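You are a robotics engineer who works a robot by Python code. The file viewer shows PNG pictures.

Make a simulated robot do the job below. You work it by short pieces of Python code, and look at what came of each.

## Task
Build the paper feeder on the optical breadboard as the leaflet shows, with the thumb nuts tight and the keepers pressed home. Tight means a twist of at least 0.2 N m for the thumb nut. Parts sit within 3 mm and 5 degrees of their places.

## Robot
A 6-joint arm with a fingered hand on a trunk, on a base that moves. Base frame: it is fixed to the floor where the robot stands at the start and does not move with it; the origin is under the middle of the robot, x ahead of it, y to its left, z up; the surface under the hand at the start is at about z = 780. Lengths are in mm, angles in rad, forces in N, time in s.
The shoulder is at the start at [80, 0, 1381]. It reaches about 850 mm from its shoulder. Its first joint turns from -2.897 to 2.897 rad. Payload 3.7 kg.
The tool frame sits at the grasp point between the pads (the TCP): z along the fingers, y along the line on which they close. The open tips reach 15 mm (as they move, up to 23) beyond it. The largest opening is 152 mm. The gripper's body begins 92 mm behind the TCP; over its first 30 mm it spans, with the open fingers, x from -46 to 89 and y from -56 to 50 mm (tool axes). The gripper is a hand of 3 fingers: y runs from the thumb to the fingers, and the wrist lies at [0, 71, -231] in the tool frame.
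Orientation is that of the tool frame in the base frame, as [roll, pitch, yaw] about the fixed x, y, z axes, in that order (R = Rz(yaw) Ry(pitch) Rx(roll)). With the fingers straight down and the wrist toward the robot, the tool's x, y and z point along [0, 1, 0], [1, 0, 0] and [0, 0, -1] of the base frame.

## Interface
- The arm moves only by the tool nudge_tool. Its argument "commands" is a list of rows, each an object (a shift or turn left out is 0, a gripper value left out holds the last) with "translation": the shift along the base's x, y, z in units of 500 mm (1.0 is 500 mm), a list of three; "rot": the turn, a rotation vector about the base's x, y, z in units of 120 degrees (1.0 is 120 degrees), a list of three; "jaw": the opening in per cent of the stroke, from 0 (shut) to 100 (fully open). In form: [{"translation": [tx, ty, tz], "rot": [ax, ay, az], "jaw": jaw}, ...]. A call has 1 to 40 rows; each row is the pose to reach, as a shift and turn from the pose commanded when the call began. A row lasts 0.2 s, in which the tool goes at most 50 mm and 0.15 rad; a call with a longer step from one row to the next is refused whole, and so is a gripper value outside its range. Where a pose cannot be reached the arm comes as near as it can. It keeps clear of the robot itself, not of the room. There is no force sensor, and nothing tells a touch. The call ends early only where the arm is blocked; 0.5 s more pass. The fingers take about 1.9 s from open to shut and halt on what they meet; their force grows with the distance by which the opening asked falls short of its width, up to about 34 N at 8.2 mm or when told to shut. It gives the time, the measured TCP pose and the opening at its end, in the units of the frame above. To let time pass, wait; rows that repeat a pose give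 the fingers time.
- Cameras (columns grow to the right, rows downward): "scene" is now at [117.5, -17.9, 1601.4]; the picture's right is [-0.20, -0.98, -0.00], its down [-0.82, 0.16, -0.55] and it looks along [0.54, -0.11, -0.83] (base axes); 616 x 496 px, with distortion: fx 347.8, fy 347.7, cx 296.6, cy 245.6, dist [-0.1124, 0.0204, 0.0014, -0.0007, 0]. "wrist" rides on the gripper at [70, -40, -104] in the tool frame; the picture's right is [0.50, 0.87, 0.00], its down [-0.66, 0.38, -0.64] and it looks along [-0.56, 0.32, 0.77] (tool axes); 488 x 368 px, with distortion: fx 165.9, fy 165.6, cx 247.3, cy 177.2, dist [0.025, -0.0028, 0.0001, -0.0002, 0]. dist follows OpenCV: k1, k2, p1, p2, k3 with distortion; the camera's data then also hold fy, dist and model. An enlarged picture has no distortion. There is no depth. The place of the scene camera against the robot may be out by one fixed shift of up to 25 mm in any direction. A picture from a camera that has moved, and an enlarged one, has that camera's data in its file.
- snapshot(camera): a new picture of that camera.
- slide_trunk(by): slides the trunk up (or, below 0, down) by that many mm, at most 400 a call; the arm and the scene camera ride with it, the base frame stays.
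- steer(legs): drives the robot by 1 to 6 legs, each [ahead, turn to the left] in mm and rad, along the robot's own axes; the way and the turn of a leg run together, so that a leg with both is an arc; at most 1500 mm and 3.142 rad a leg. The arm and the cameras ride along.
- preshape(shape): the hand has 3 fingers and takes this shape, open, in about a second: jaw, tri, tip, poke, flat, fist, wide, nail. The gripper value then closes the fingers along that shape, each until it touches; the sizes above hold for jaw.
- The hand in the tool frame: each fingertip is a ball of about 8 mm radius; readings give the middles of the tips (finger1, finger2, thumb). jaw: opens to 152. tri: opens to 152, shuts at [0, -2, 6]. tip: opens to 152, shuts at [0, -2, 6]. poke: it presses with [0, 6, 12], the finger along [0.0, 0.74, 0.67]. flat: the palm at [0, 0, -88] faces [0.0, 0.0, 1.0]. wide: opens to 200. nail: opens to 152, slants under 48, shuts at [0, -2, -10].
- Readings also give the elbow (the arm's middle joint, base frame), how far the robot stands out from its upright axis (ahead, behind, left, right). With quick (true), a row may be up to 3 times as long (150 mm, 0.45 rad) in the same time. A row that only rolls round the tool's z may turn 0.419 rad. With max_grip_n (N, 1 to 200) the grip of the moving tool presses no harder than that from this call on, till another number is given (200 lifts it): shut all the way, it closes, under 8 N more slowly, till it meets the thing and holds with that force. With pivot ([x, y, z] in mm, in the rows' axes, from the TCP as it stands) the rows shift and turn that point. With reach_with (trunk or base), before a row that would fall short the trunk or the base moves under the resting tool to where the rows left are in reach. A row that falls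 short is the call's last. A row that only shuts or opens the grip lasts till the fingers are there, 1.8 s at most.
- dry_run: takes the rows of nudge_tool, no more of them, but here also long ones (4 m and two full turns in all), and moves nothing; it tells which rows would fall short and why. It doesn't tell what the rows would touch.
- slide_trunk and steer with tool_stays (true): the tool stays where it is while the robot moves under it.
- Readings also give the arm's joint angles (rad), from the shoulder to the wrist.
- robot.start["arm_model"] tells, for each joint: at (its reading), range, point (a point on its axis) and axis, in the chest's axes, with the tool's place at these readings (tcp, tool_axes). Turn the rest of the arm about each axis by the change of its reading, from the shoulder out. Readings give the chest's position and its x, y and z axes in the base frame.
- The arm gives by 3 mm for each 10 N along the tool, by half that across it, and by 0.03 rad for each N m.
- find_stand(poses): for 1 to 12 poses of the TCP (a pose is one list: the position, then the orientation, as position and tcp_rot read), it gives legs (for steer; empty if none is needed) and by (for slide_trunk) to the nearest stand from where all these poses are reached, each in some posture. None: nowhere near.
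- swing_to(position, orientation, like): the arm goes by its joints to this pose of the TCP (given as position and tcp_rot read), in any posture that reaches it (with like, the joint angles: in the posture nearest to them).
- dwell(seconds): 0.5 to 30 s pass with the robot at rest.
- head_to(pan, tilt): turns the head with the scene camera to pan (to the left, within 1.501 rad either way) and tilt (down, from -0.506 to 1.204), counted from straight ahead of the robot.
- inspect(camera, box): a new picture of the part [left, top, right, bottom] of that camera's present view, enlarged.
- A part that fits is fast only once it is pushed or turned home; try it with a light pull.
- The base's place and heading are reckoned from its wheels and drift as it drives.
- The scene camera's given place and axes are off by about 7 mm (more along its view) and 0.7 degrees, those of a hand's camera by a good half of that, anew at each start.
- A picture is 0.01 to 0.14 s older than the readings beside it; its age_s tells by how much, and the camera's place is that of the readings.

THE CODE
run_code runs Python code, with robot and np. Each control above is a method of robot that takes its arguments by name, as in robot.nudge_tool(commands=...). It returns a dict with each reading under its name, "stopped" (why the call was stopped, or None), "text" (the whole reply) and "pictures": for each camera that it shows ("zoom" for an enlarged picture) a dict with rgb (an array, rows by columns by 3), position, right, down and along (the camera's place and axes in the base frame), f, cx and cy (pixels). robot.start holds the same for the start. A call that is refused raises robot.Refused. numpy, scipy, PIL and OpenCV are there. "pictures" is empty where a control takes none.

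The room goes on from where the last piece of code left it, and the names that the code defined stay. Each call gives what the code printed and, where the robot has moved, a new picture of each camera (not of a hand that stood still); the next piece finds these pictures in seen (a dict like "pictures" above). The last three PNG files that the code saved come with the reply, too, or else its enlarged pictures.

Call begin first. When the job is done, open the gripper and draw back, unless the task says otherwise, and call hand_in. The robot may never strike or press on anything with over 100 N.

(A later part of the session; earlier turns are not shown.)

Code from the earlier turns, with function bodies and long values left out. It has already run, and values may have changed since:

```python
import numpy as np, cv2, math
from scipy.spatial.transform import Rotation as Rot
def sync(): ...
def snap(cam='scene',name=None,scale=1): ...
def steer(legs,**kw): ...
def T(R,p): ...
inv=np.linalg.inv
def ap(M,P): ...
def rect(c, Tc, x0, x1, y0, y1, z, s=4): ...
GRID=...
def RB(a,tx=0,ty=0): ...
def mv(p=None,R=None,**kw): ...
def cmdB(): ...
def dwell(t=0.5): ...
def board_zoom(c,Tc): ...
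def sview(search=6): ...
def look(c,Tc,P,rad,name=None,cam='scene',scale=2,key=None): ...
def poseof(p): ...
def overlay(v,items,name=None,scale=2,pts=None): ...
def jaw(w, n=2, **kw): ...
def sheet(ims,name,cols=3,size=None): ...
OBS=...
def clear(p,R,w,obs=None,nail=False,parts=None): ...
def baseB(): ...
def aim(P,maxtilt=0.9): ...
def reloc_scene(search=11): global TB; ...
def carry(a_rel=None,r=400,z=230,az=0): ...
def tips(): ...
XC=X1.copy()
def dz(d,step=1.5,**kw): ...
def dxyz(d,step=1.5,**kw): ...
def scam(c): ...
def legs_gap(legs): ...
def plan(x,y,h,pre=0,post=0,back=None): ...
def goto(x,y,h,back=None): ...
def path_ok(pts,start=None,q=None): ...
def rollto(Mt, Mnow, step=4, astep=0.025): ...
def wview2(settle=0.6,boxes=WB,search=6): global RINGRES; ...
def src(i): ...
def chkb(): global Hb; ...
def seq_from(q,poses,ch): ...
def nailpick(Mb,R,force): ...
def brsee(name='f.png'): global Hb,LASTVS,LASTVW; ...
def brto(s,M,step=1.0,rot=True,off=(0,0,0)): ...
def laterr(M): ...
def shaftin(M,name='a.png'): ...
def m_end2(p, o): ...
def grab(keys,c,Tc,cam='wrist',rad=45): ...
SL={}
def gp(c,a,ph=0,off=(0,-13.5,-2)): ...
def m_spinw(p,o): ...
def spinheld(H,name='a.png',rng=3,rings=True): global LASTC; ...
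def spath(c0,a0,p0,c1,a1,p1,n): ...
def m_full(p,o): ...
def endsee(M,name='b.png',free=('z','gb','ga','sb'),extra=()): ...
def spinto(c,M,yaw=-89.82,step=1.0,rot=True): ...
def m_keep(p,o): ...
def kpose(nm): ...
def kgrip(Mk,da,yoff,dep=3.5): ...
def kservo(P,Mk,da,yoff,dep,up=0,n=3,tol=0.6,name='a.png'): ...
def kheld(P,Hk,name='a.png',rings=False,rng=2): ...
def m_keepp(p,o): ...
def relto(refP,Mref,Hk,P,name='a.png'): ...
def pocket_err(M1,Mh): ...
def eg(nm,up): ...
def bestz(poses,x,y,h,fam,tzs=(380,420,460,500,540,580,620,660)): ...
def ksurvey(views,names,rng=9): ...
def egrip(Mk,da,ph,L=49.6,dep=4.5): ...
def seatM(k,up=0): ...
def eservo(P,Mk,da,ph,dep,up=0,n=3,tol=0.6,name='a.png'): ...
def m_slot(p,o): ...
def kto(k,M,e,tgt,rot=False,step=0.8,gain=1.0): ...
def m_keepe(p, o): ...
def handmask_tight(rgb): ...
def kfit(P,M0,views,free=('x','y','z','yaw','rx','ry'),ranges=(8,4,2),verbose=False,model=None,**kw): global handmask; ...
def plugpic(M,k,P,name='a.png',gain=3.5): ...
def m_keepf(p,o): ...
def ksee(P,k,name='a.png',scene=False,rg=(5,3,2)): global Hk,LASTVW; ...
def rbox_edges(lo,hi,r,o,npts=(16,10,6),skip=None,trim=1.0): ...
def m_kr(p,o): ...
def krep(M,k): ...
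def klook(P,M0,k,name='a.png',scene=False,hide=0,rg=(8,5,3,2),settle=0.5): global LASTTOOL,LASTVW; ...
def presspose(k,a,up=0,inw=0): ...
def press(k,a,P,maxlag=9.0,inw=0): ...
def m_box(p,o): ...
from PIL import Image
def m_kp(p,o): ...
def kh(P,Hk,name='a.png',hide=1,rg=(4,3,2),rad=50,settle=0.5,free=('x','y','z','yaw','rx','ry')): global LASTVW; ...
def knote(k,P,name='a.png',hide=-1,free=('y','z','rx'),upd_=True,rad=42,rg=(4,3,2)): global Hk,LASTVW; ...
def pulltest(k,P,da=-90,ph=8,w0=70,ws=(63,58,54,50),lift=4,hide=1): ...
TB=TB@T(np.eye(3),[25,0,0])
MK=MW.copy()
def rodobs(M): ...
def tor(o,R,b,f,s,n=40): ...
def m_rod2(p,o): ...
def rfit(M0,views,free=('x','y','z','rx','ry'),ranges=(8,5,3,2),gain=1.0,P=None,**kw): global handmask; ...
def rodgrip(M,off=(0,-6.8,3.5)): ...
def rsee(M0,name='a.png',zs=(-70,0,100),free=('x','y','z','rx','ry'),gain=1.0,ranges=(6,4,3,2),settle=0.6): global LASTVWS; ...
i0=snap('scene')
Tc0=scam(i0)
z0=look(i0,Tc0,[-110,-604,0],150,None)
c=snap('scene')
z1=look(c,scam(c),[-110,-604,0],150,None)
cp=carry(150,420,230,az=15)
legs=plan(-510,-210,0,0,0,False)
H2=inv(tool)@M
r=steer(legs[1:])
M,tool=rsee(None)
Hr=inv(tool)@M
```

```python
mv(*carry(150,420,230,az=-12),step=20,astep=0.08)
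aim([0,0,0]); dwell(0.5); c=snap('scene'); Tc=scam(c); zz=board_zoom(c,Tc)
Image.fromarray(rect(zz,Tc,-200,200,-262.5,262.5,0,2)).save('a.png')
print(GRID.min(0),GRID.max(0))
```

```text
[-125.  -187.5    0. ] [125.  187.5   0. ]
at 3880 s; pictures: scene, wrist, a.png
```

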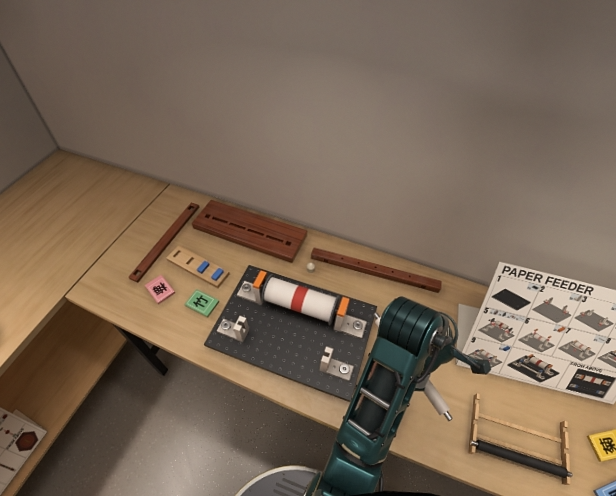

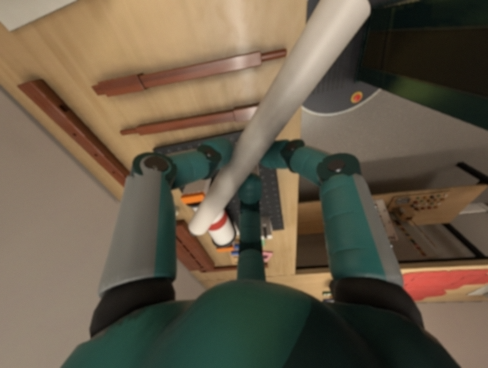

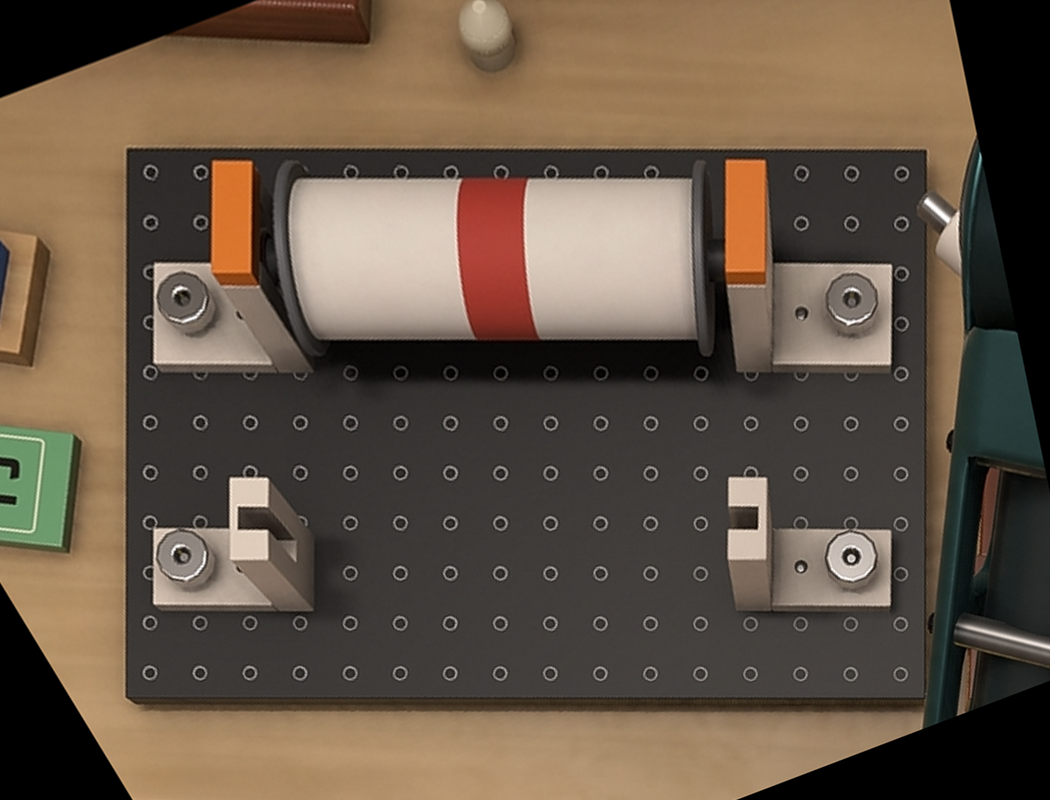

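```python
TB=TB@T(np.eye(3),[-11.75,-0.75,0]); reloc_scene(search=6)
cL=np.array([-75.5,119.32,0]); cR=np.array([-74.87,-119.39,0]); axs=(cL-cR)/np.linalg.norm(cL-cR); c0=(cL+cR)/2
def rodM(z,dx=0,dy=0):
    Z=axs; Y=np.array([0,0,-1.0]); X=np.cross(Y,Z); return T(np.c_[X,Y,Z],c0+[dx,dy,z])
def rodends(M):
    S_=inv(rodM(0))@M; a=ap(S_,[0,0,112]); b=ap(S_,[0,0,-112]); c_=S_[:3,3]
    print('  left dx %.2f z %.2f | right dx %.2f z %.2f | dy %.2f'%(a[0],-a[1],b[0],-b[1],c_[2])); return np.array([a[0],-a[1],b[0],-b[1],c_[2]])
def rodtool(Hr,z):
    # tool pose that puts the held rod level above the slots, with no lean
    ax=Hr[:3,2]; R0_=RB(180); Rr=Rot.align_vectors([axs],[R0_@ax])[0].as_matrix(); R=Rr@R0_
    return rodM(z)[:3,3]-R@Hr[:3,3],R
t1=rodtool(Hr,150); t2=rodtool(Hr,95); t3=rodtool(Hr,34)
print(path_ok([(t1[0]+[-30,-60,60],t1[1]),t1,t2,t3]),{k:v for k,v in clear(*t3,46).items() if v[0]<40})
mv(t1[0]+[-30,-60,60],t1[1],step=20,astep=0.08); mv(*t1,step=15); mv(*t2,step=10)
M,tool=rsee(None); Hr=inv(tool)@M; rodends(M); print((tool[:3,3]-cmdB()[0]).round(1))
```

```text
reloc scene 87 0.006 [-0.286  0.223  0.83  -0.    -0.    -0.002]
base [-515.191 -198.564    0.055]
True {'roll': (33.0, 2), 'table': (39.8, 0), 'board': (22.8, 0)}
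fit n [46, 64, 63] med 0.13 x=0.25(0.03) y=-0.39(0.07) z=0.34(0.09) rx=0.08(0.06) ry=-0.09(0.02)
 rod in hand [-1.14 -8.3   3.18] axis [-1.    -0.002  0.01 ] n 26 w 30.4 r [17.4 17.3 23.6] z [4.  3.6 4.6]
  left dx -1.38 z 94.89 | right dx -0.11 z 94.90 | dy -0.37
[-1.  -0.7 -0.5]
at 3888 s; pictures: scene, wrist, loc.png, a.png
```

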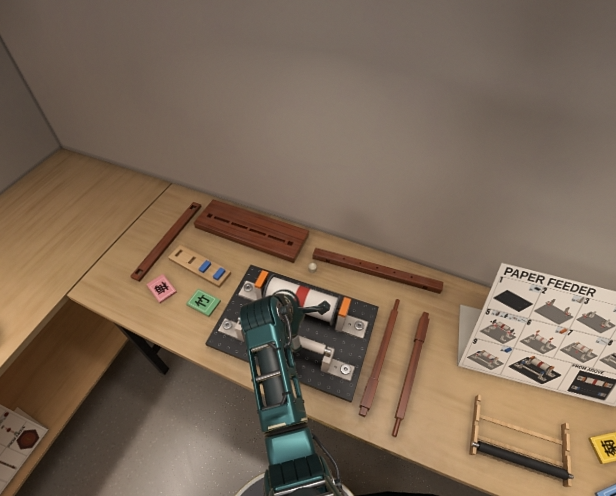

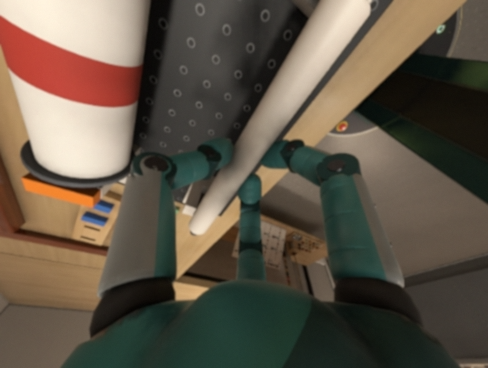

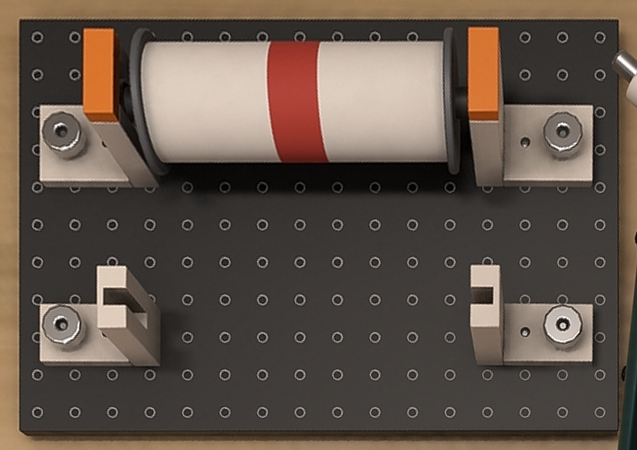

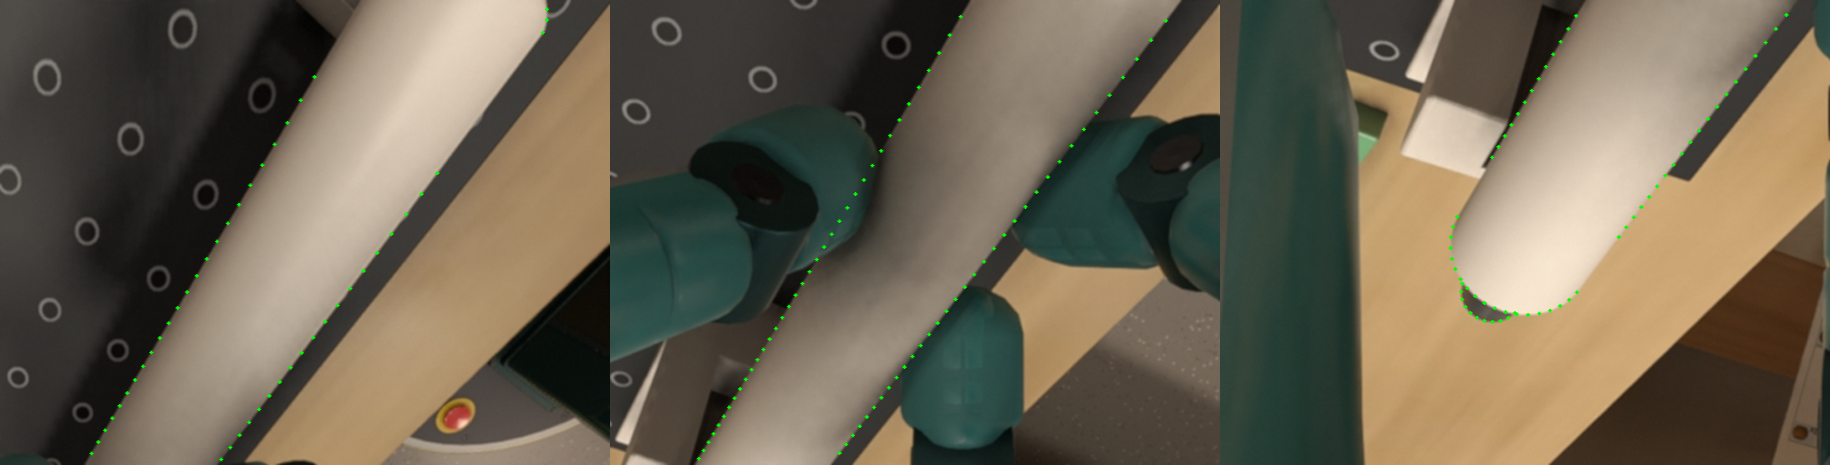

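```python
def rboth(M0=None,name='a.png',gain=1.0,ranges=(5,3,2),free=('x','y','z','rx','ry'),sz=(-105,),upd_=True):
    global Hr,LASTVWS
    c,Tc,n=wview2(settle=0.6); tool=Tc@inv(XC)
    if M0 is None: M0=tool@Hr
    vw=[look(c,Tc,ap(M0,[0,0,z_]),45,None,'wrist') for z_ in (-70,0,100)]
    cs,Ts,ns=sview(); vs=[look(cs,Ts,ap(M0,[0,0,z_]),42,None) for z_ in sz]; LASTVWS=vw+vs
    q=rfit(M0,vw+vs,free=free,gain=gain,ranges=ranges); M=poseof(q)
    if name:
        ims=[overlay(dict(v,rgb=np.clip(v['rgb']*float(gain),0,255).astype(np.uint8)),[(m_rod2,q),(m_slot,SL[k]['q'])],scale=s_) for v,k,s_ in ((vw[2],'NL',1.8),(vs[0],'NR',1.5))]
        sheet(ims,name,cols=2)
    H=inv(tool)@M; print(' in hand',H[:3,3].round(2),H[:3,2].round(4),'n',n,ns,'lag',(tool[:3,3]-cmdB()[0]).round(1),tips())
    if upd_: Hr=H
    return M,rodends(M)
def rto(M,z,step=1.5,rot=True):
    # bring the rod to the slot line at height z without changing the hand's lean
    Mt=rodM(z); Rr=Rot.align_vectors([axs],[M[:3,2]])[0].as_matrix() if rot else np.eye(3)
    rollto(T(Rr@M[:3,:3],Mt[:3,3]),M,step=step,astep=0.01)
rto(M,79,step=4); M,e=rboth()
```

```text
fit n [45, 65, 63, 33] med 0.17 x=-0.04(0.02) y=0.11(0.05) z=0.41(0.05) rx=-0.07(0.03) ry=-0.02(0.01)
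 in hand [-1.55 -8.26  3.3 ] [-1.    -0.002  0.011] n 26 49 lag [-1.4 -0.7 -0.5] w 30.4 r [17.4 17.3 23.6] z [4.  3.6 4.6]
  left dx -0.17 z 78.38 | right dx -0.81 z 79.30 | dy 0.37
at 3890 s; pictures: scene, wrist, a.png
```

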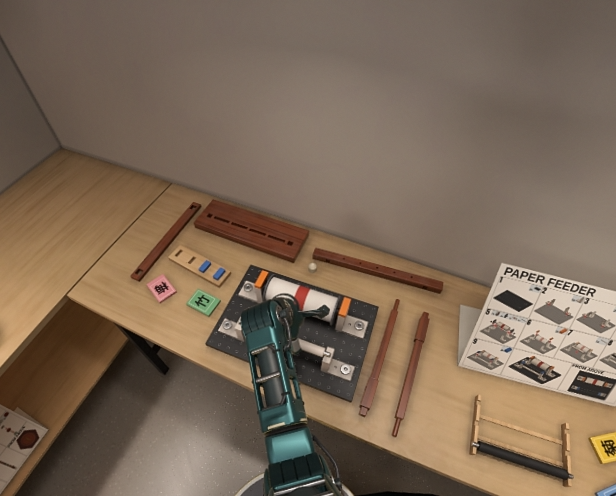

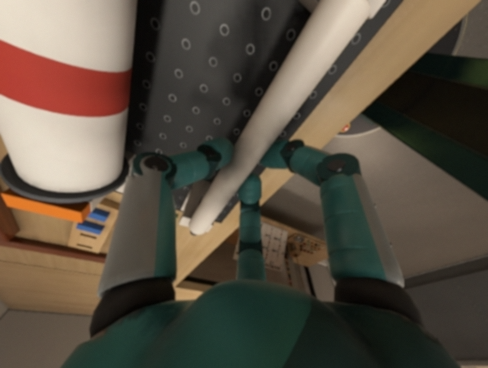

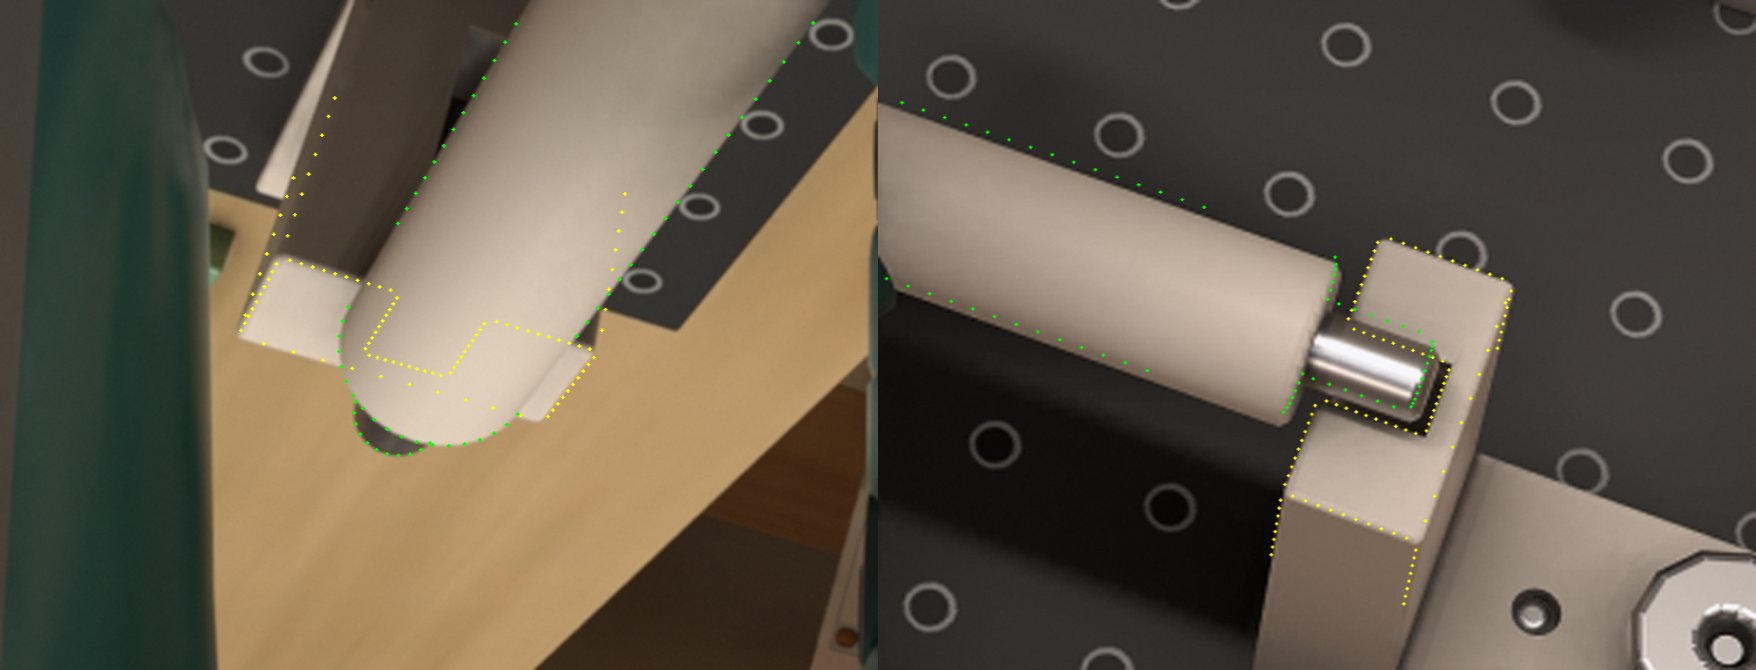

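```python
M,e=rboth(ranges=(12,8,5,3,2))
```

```text
fit n [47, 67, 63, 66] med 0.35 x=-0.24(0.02) y=0.64(0.04) z=-0.87(0.03) rx=0.61(0.03) ry=0.21(0.01)
 in hand [-0.67 -8.02  3.93] [-1.    -0.005  0.   ] n 26 49 lag [-1.5 -0.8 -0.6] w 30.4 r [17.4 17.3 23.6] z [4.  3.6 4.6]
  left dx -0.07 z 78.87 | right dx -1.54 z 77.42 | dy -0.55
at 3891 s; pictures: scene, wrist, a.png
```

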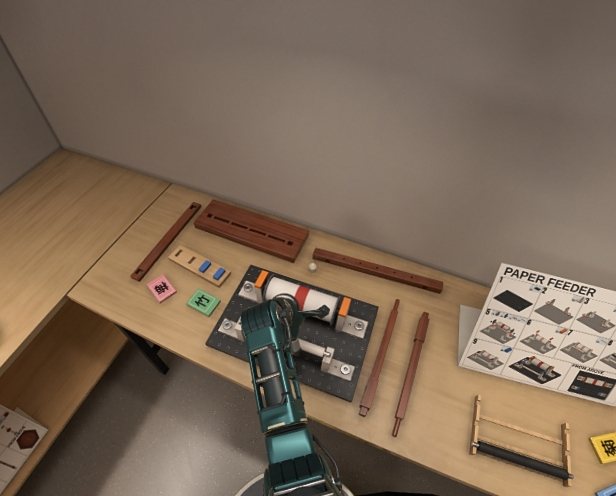

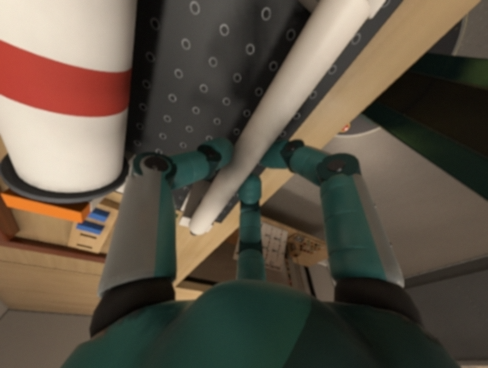

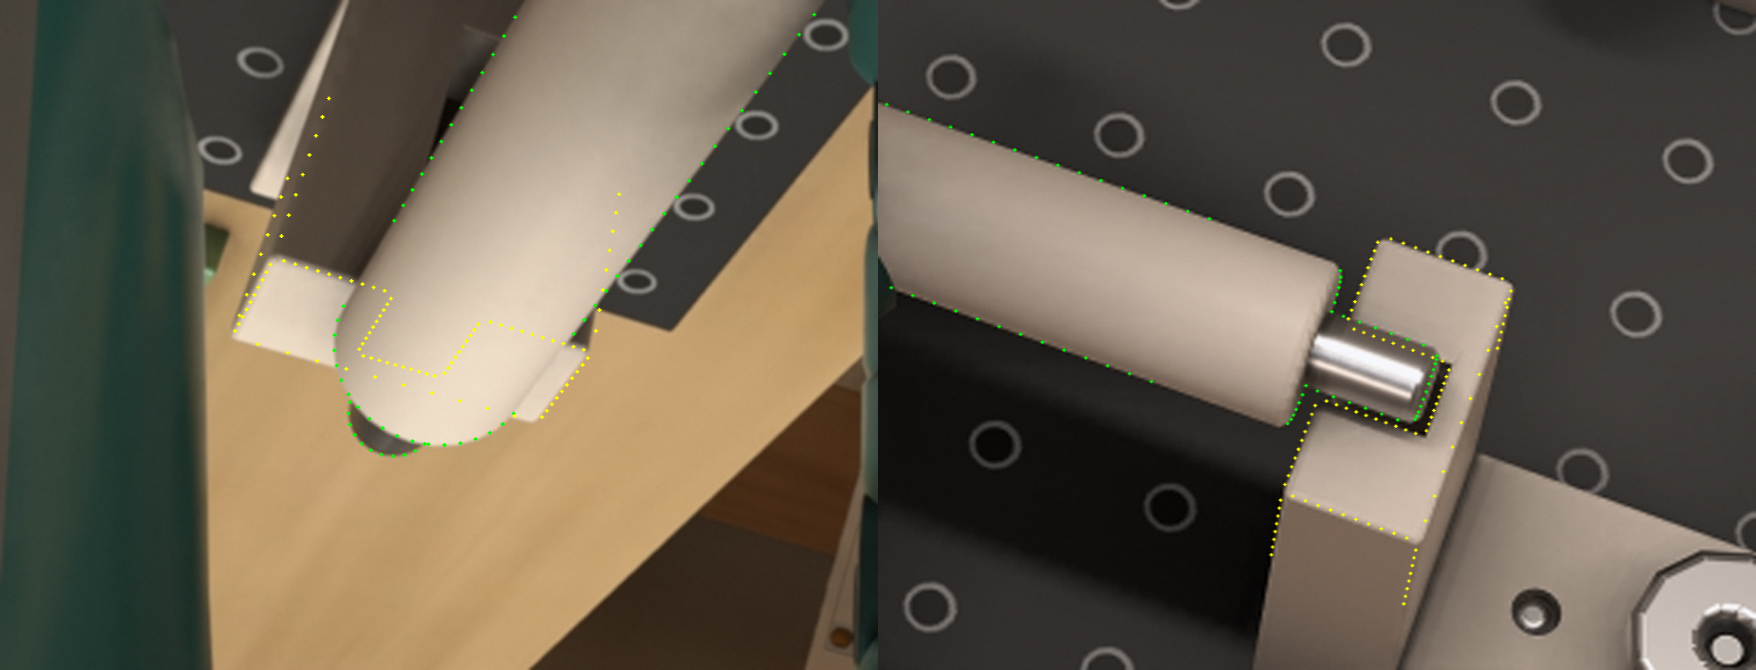

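```python
RG=(8,5,3,2)
rto(M,77.5); M,e=rboth(name=None,ranges=RG)
if max(abs(e[0]),abs(e[2]))>0.6 or abs(e[4])>0.8: rto(M,77,rot=abs(e[0]-e[2])>0.9); M,e=rboth(ranges=RG)
```

```text
fit n [46, 66, 63, 64] med 0.26 x=0.13(0.01) y=-0.25(0.04) z=0.16(0.03) rx=-0.19(0.03) ry=-0.08(0.01)
 in hand [-0.83 -8.14  3.68] [-1.    -0.004  0.003] n 21 46 lag [-1.5 -1.  -1.3] w 30.4 r [17.4 17.3 23.6] z [4.  3.6 4.6]
  left dx -0.32 z 77.71 | right dx 0.68 z 76.47 | dy 0.00
fit n [44, 66, 63, 65] med 0.26 x=-0.06(0.01) y=0.07(0.04) z=-0.03(0.03) rx=0.04(0.02) ry=0.04(0.01)
 in hand [-0.8  -8.08  3.75] [-1.    -0.005  0.003] n 20 46 lag [-1.  -0.9 -0.6] w 30.4 r [17.4 17.3 23.6] z [4.  3.6 4.6]
  left dx 0.96 z 77.35 | right dx -0.21 z 77.86 | dy 0.09
at 3894 s; pictures: scene, wrist, a.png
```

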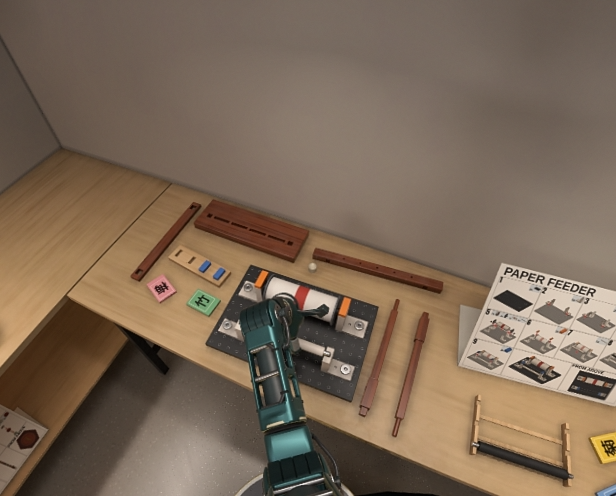

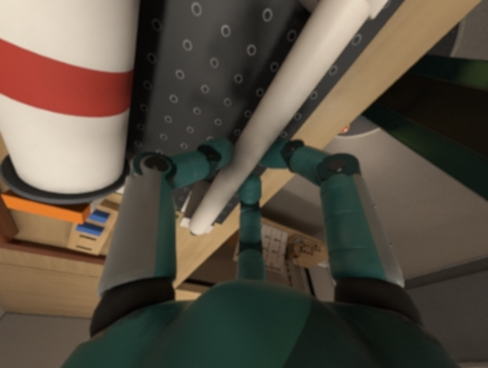

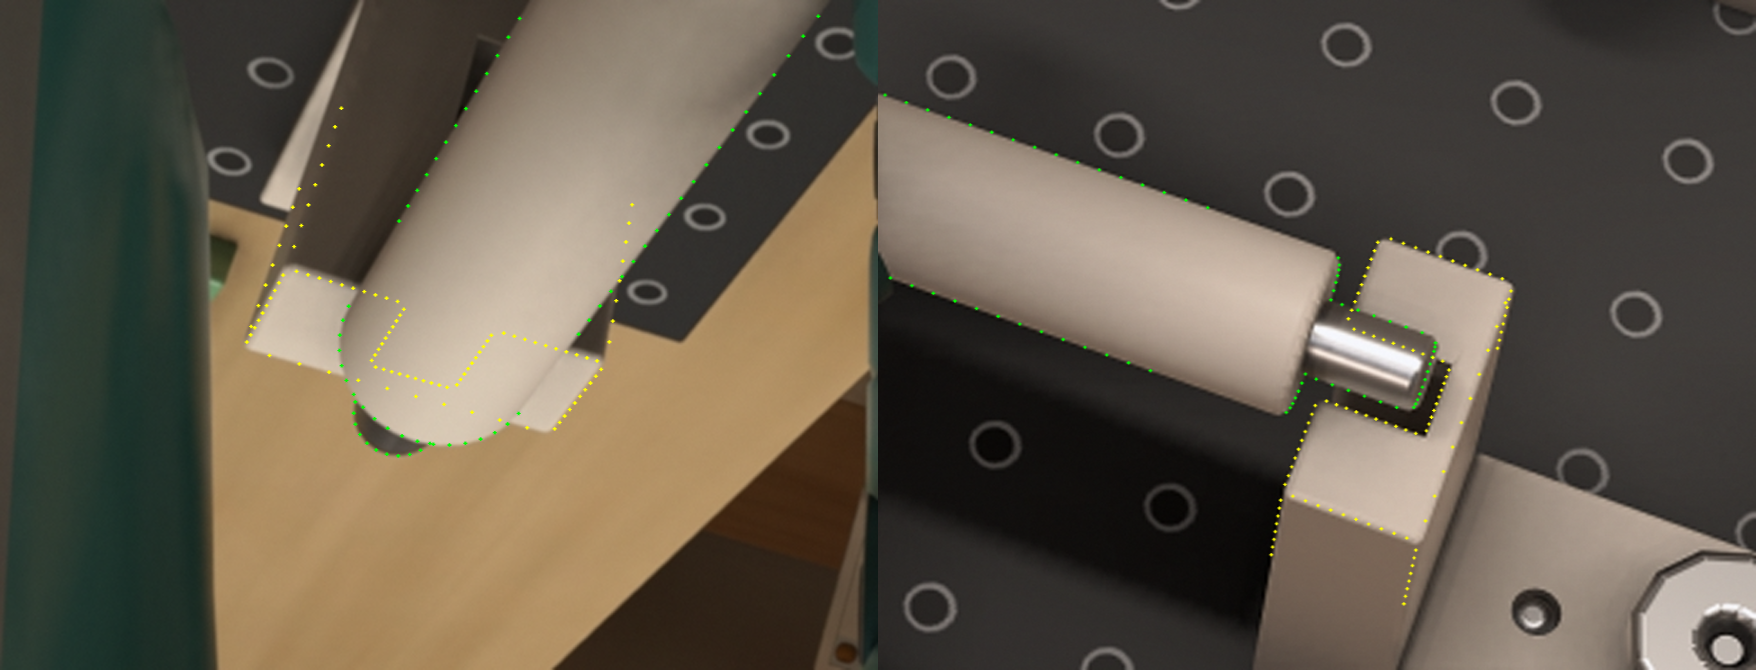

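```python
Rr=Rot.from_rotvec(0.5*Rot.align_vectors([axs],[M[:3,2]])[0].as_rotvec()).as_matrix()
rollto(T(Rr@M[:3,:3],rodM(74)[:3,3]),M,step=1,astep=0.01); dz(-7,step=0.8,gmin=None)
M,e=rboth(ranges=(12,8,5,3,2))
```

```text
fit n [44, 64, 58, 53] med 0.28 x=1.27(0.01) y=-0.38(0.04) z=-1.20(0.05) rx=0.02(0.02) ry=-0.18(0.01)
 in hand [ 0.4  -9.35  3.37] [-1.    -0.002  0.002] n 28 49 lag [-1.7 -1.6 -0.6] w 28.9 r [14.8 14.  23.8] z [2.8 3.5 5.9]
  left dx 0.86 z 67.17 | right dx 0.35 z 67.58 | dy -1.98
at 3898 s; pictures: scene, wrist, a.png
```

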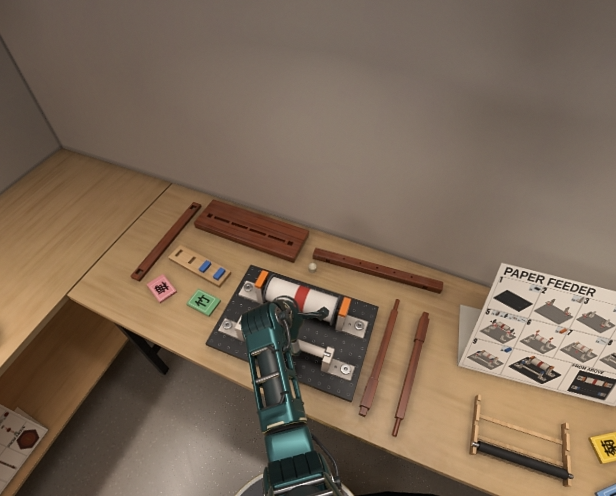

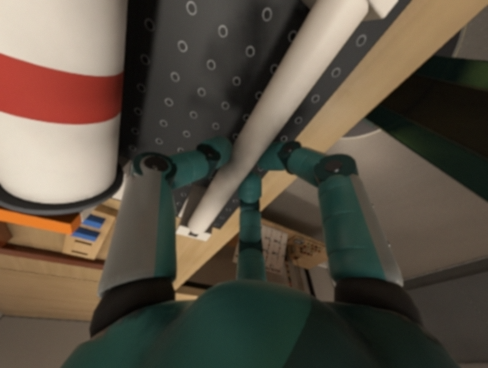

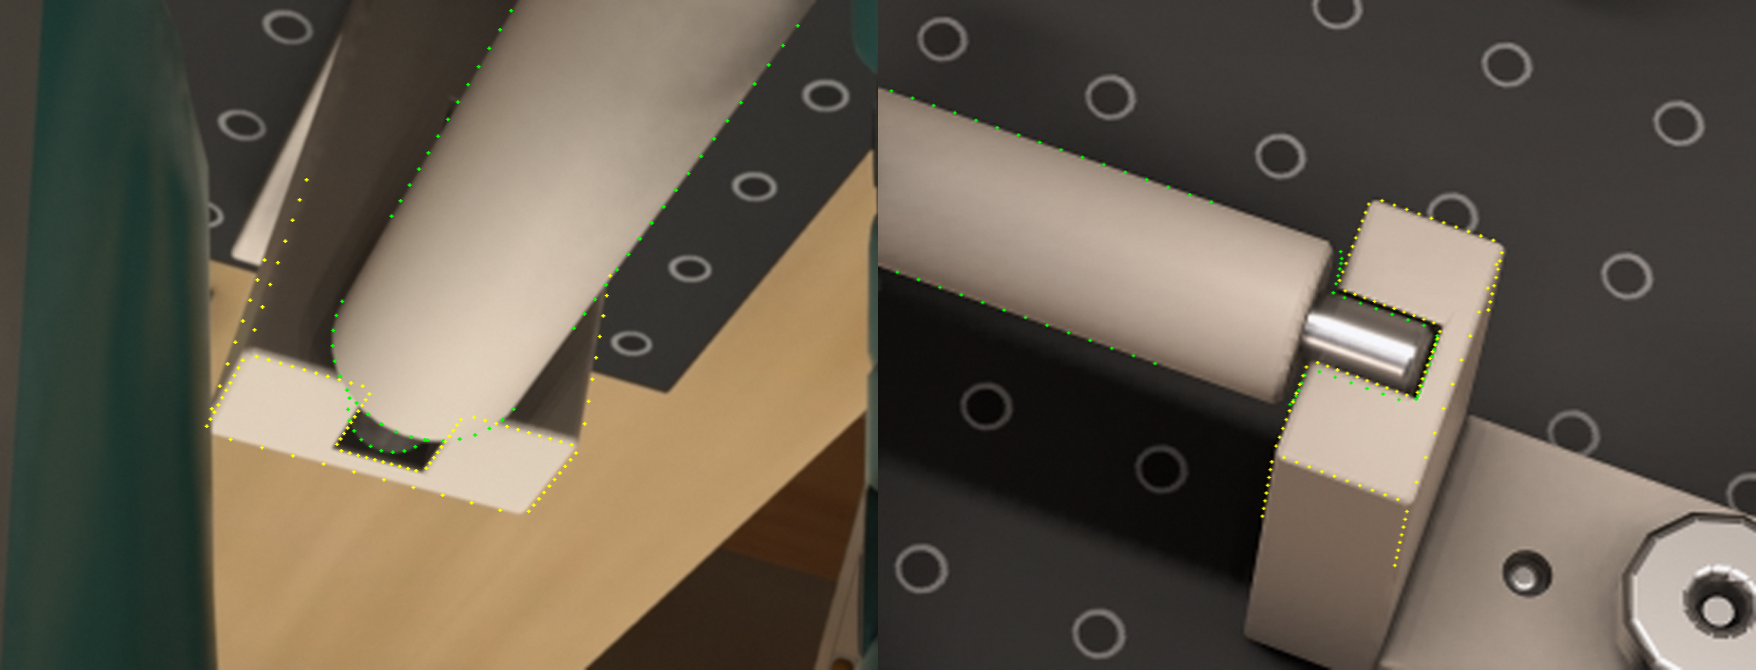

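```python
Hr[0,3]=-0.7
dxyz([-0.6,0.4,0],gmin=None); dz(-16,step=1.2,gmin=None)
M,e=rboth(ranges=(8,5,3,2),free=('x','y','rx','ry'))
```

```text
fit n [45, 66, 62, 51] med 0.21 x=0.10(0.01) y=0.16(0.03) rx=-0.54(0.02) ry=-0.10(0.01)
 in hand [-0.7  -9.45  3.53] [-1.    -0.     0.012] n 26 49 lag [-1.3 -0.9 -1.2] w 29.0 r [14.4 13.6 25. ] z [2.  2.4 5.9]
  left dx 0.61 z 49.45 | right dx 0.43 z 51.84 | dy 0.20
at 3902 s; pictures: scene, wrist, a.png
```

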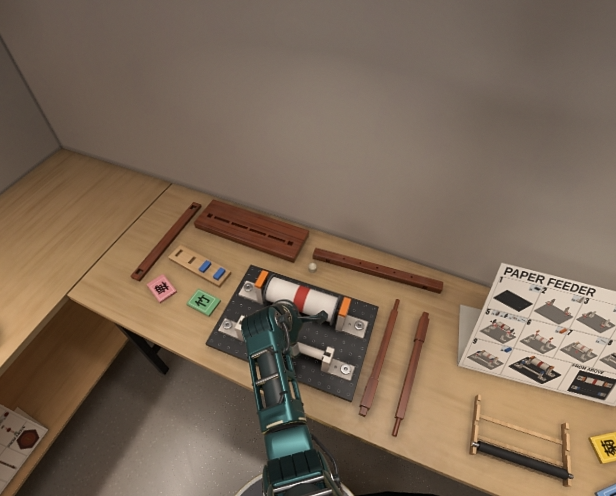

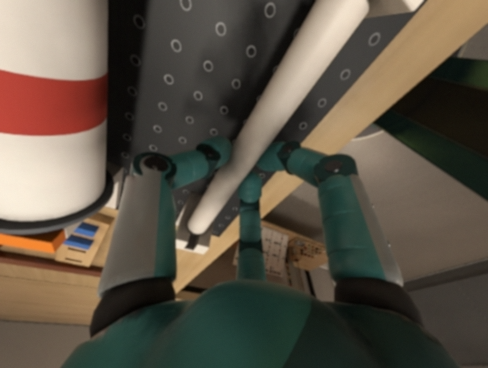

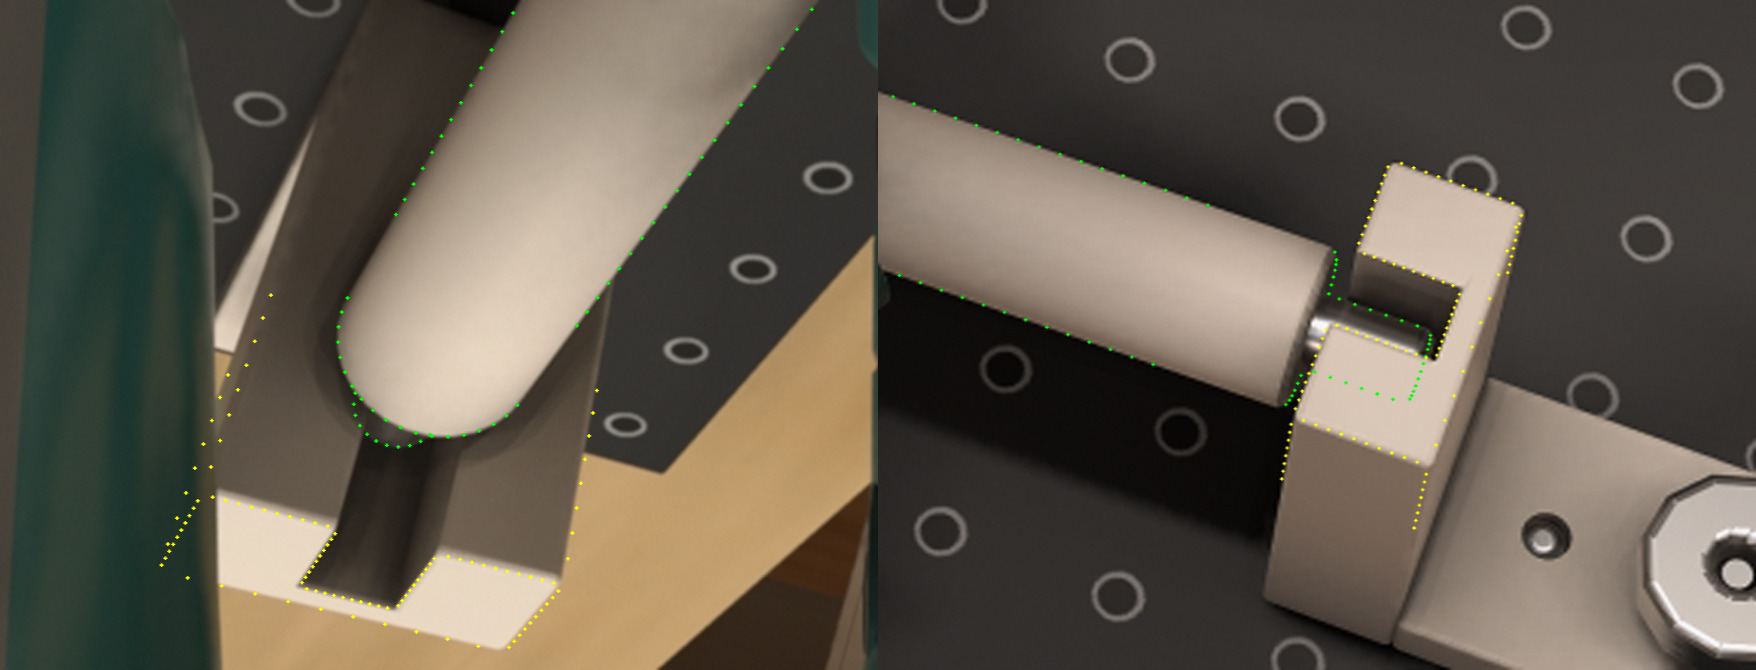

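```python
dxyz([-0.3,0,0],gmin=None); dz(-13,step=1.2,gmin=None)
M,e=rboth(name=None,ranges=(8,5,3,2),free=('x','y','rx','ry'))
dz(-3,step=0.7,gmin=None)
M,e=rboth(ranges=(8,5,3,2),free=('x','y','rx','ry'))
```

```text
fit n [46, 65, 61, 40] med 0.18 x=0.17(0.01) y=0.04(0.03) rx=0.33(0.02) ry=-0.01(0.01)
 in hand [-0.7  -9.62  3.57] [-1.     0.     0.006] n 25 49 lag [-1.1 -0.8 -0.5] w 29.3 r [14.4 13.6 25. ] z [2.  2.4 5.9]
  left dx 0.63 z 37.59 | right dx 0.46 z 38.99 | dy 0.34
fit n [46, 64, 61, 40] med 0.21 x=0.02(0.01) y=-0.08(0.03) rx=0.50(0.02) ry=-0.03(0.01)
 in hand [-0.7  -9.64  3.49] [-1.     0.001 -0.003] n 24 49 lag [-1.1 -0.6 -1. ] w 29.3 r [14.4 13.3 25. ] z [2.  2.4 5.9]
  left dx 0.65 z 35.24 | right dx 0.45 z 34.49 | dy 0.51
at 3907 s; pictures: scene, wrist, a.png
```

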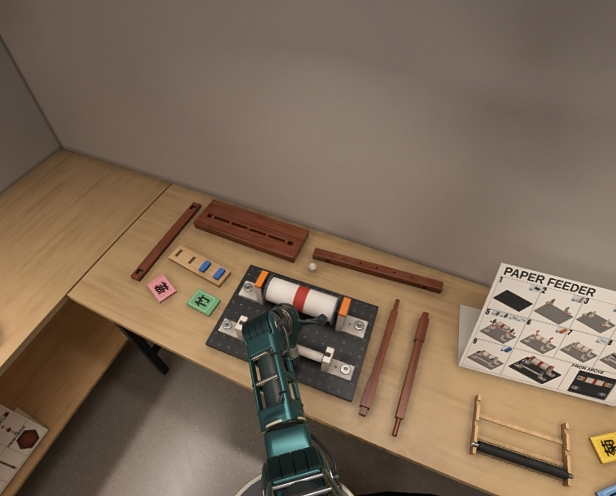

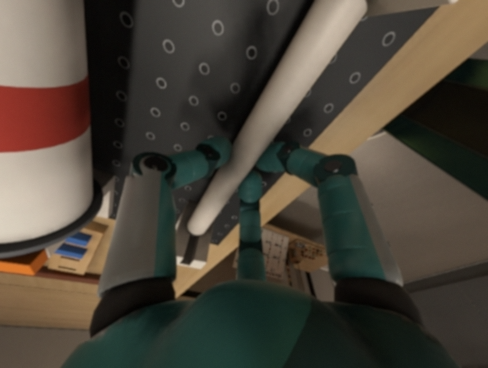

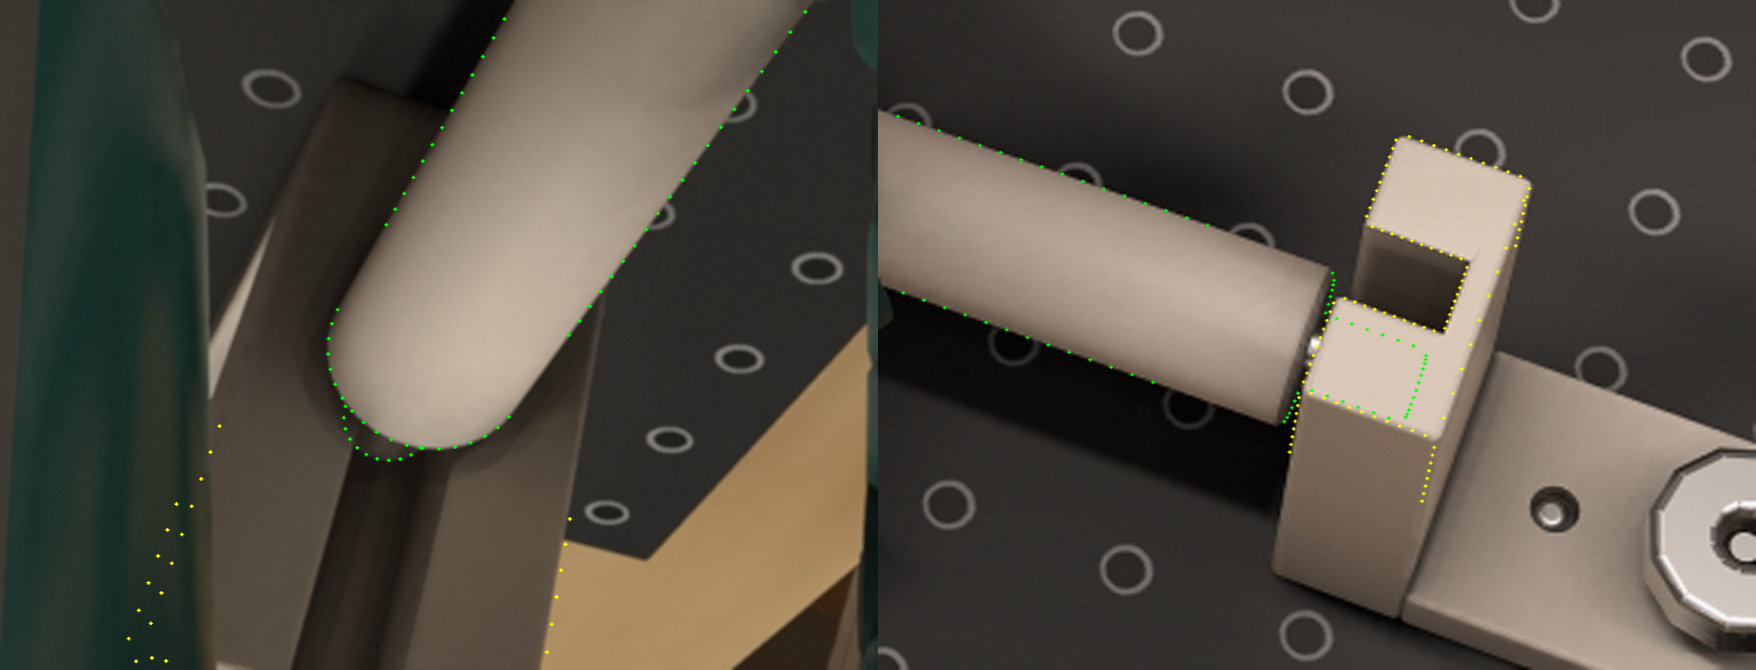

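```python
dz(-1.8,step=0.6,gmin=None)
M,e=rboth(name=None,ranges=(8,5,3,2),free=('x','y','rx','ry'))
for w in (32,38,48): jaw(w,n=3)
print(tips())
M,e=rboth(M,name=None,ranges=(8,5,3,2),free=('x','y','z','rx','ry'),upd_=False)
dz(30,step=5,gmin=None)
M,e=rboth(M,ranges=(8,5,3,2),free=('x','y','z','rx','ry'),upd_=False)
```

```text
fit n [46, 64, 62, 40] med 0.21 x=-0.00(0.01) y=-0.17(0.03) rx=-0.01(0.02) ry=-0.00(0.01)
 in hand [-0.7  -9.63  3.32] [-1.     0.001 -0.002] n 25 49 lag [-1.1 -0.5  0.6] w 29.4 r [14.4 13.3 25. ] z [2.  2.4 5.9]
  left dx 0.64 z 35.21 | right dx 0.45 z 34.45 | dy 0.62
w 47.8 r [32.2 32.  32.7] z [6.1 5.6 6.2]
fit n [44, 72, 60, 43] med 0.32 x=-0.57(0.01) y=-0.27(0.04) z=-1.03(0.07) rx=0.23(0.03) ry=0.08(0.01)
 in hand [ 0.82 -8.07  2.  ] [-1.    -0.01  -0.006] n 23 49 lag [-0.2 -0.1 -0.5] w 47.8 r [32.2 32.  32.7] z [6.1 5.6 6.2]
  left dx 0.23 z 35.91 | right dx -0.28 z 34.27 | dy -0.41
fit n [41, 65, 61, 41] med 0.24 x=-0.01(0.01) y=0.03(0.05) z=0.11(0.10) rx=0.05(0.03) ry=-0.03(0.01)
 in hand [-0.04 -8.46 31.61] [-1.    -0.009 -0.007] n 31 47 lag [-0.6 -0.9 -0.9] w 47.8 r [32.2 32.  32.7] z [6.1 5.6 6.2]
  left dx 0.16 z 35.99 | right dx -0.24 z 34.13 | dy -0.30
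at 3914 s; pictures: scene, wrist, a.png
```

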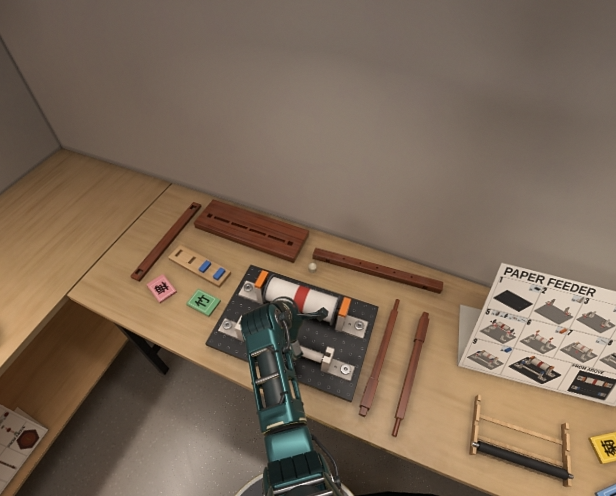

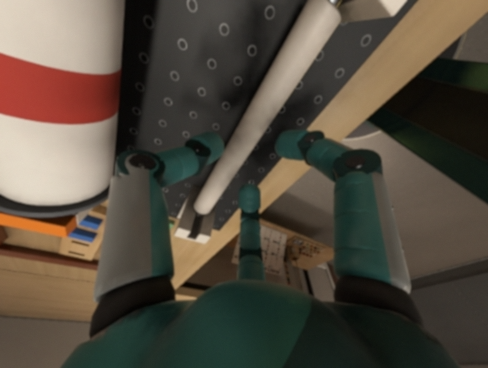

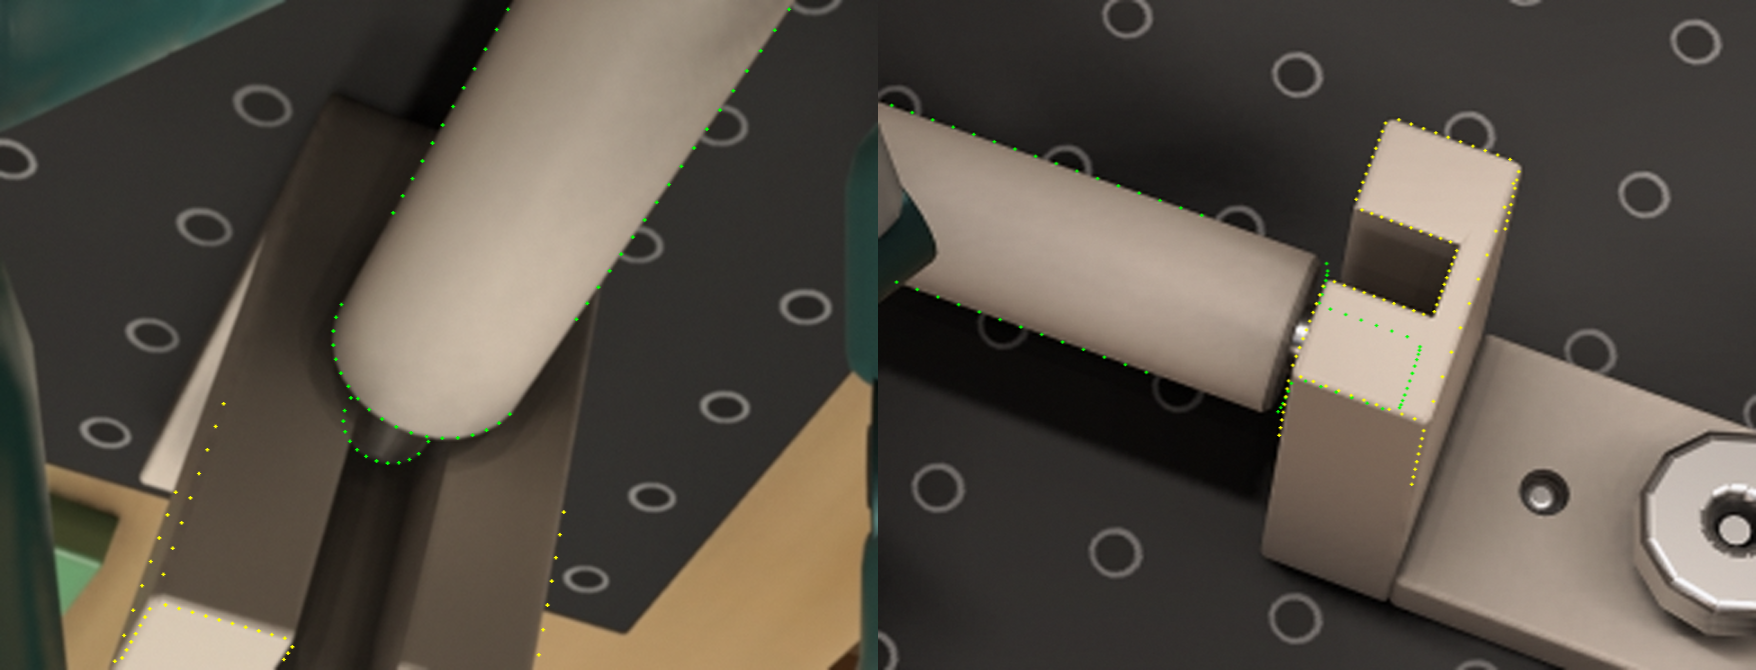

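```python
OBS['rodW']=rodobs(rodM(34.7,0,1.0))
dz(110,step=15,gmin=None); mv(*carry(150,420,240,az=-12))
aim([-75,0,30]); dwell(0.5); cs,Ts,ns=sview(); v1=look(cs,Ts,[-75,0,35],150,None)
q=rfit(rodM(34.7,0,1.0),[v1],free=('y','z','rx'),ranges=(3,2)); rodends(poseof(q)); overlay(v1,[(m_rod2,q)],'b.png')
def reloc2():
    # coarse: find the dark board in a top view, then rings
    global TB
    aim([0,0,0]); dwell(0.5); c=snap('scene'); Tc=scam(c); zz=board_zoom(c,Tc)
    im=rect(zz,Tc,-200,200,-262.5,262.5,0,2).astype(float); g=im[...,0]
    wood=((im[...,0]-im[...,2])>28)&(g>70); dark=(g<95)&((im[...,0]-im[...,2])<18)&(im.sum(2)>0)
    sc=dark.astype(np.float32)-wood.astype(np.float32)
    tpl=-np.ones((550+40,800+40),np.float32); tpl[20:-20,20:-20]=1; tpl[60:-60,60:-60]=0
    r=cv2.matchTemplate(sc,tpl,cv2.TM_CCORR); j,i=np.unravel_index(r.argmax(),r.shape)
    dx=200-(j+295)/2; dy=262.5-(i+420)/2; print('coarse',dx,dy)
    TB=TB@T(np.eye(3),[dx+2,dy,0]); reloc_scene(search=9)
r=goto(-555,-800,0,back=True); print(r['stopped'],baseB())
reloc2()
aim([-110,-604,0]); dwell(0.5); c=snap('scene'); Tc=scam(c); vs_=look(c,Tc,[-110,-604,0],150,None)
q=rfit(MK,[vs_],free=('x','z','ry'),ranges=(8,5,3,2),gain=1.5); print(poseof(q)[:3,3]); overlay(vs_,[(m_rod2,q)],'a.png')
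```

```text
fit n [162] med 0.11 y=0.50(0.07) z=0.08(0.08) rx=0.06(0.07)
  left dx 0.00 z 34.32 | right dx 0.00 z 34.08 | dy 1.08
legs [[0.0, 1.5], [-602.1, 0.0], [0.0, -1.5]] gap 159
None [-548.256 -790.905    0.902]
coarse 15.5 1.0
reloc scene 83 0.006 [-2.267  0.535  1.416  0.    -0.    -0.009]
base [-556.7   -797.224    1.391]
fit n [201] med 0.24 x=0.97(0.03) z=-0.04(0.08) ry=0.05(0.03)
[-135.139 -603.492    1.   ]
at 3939 s; pictures: scene, wrist, b.png, loc.png, a.png
```

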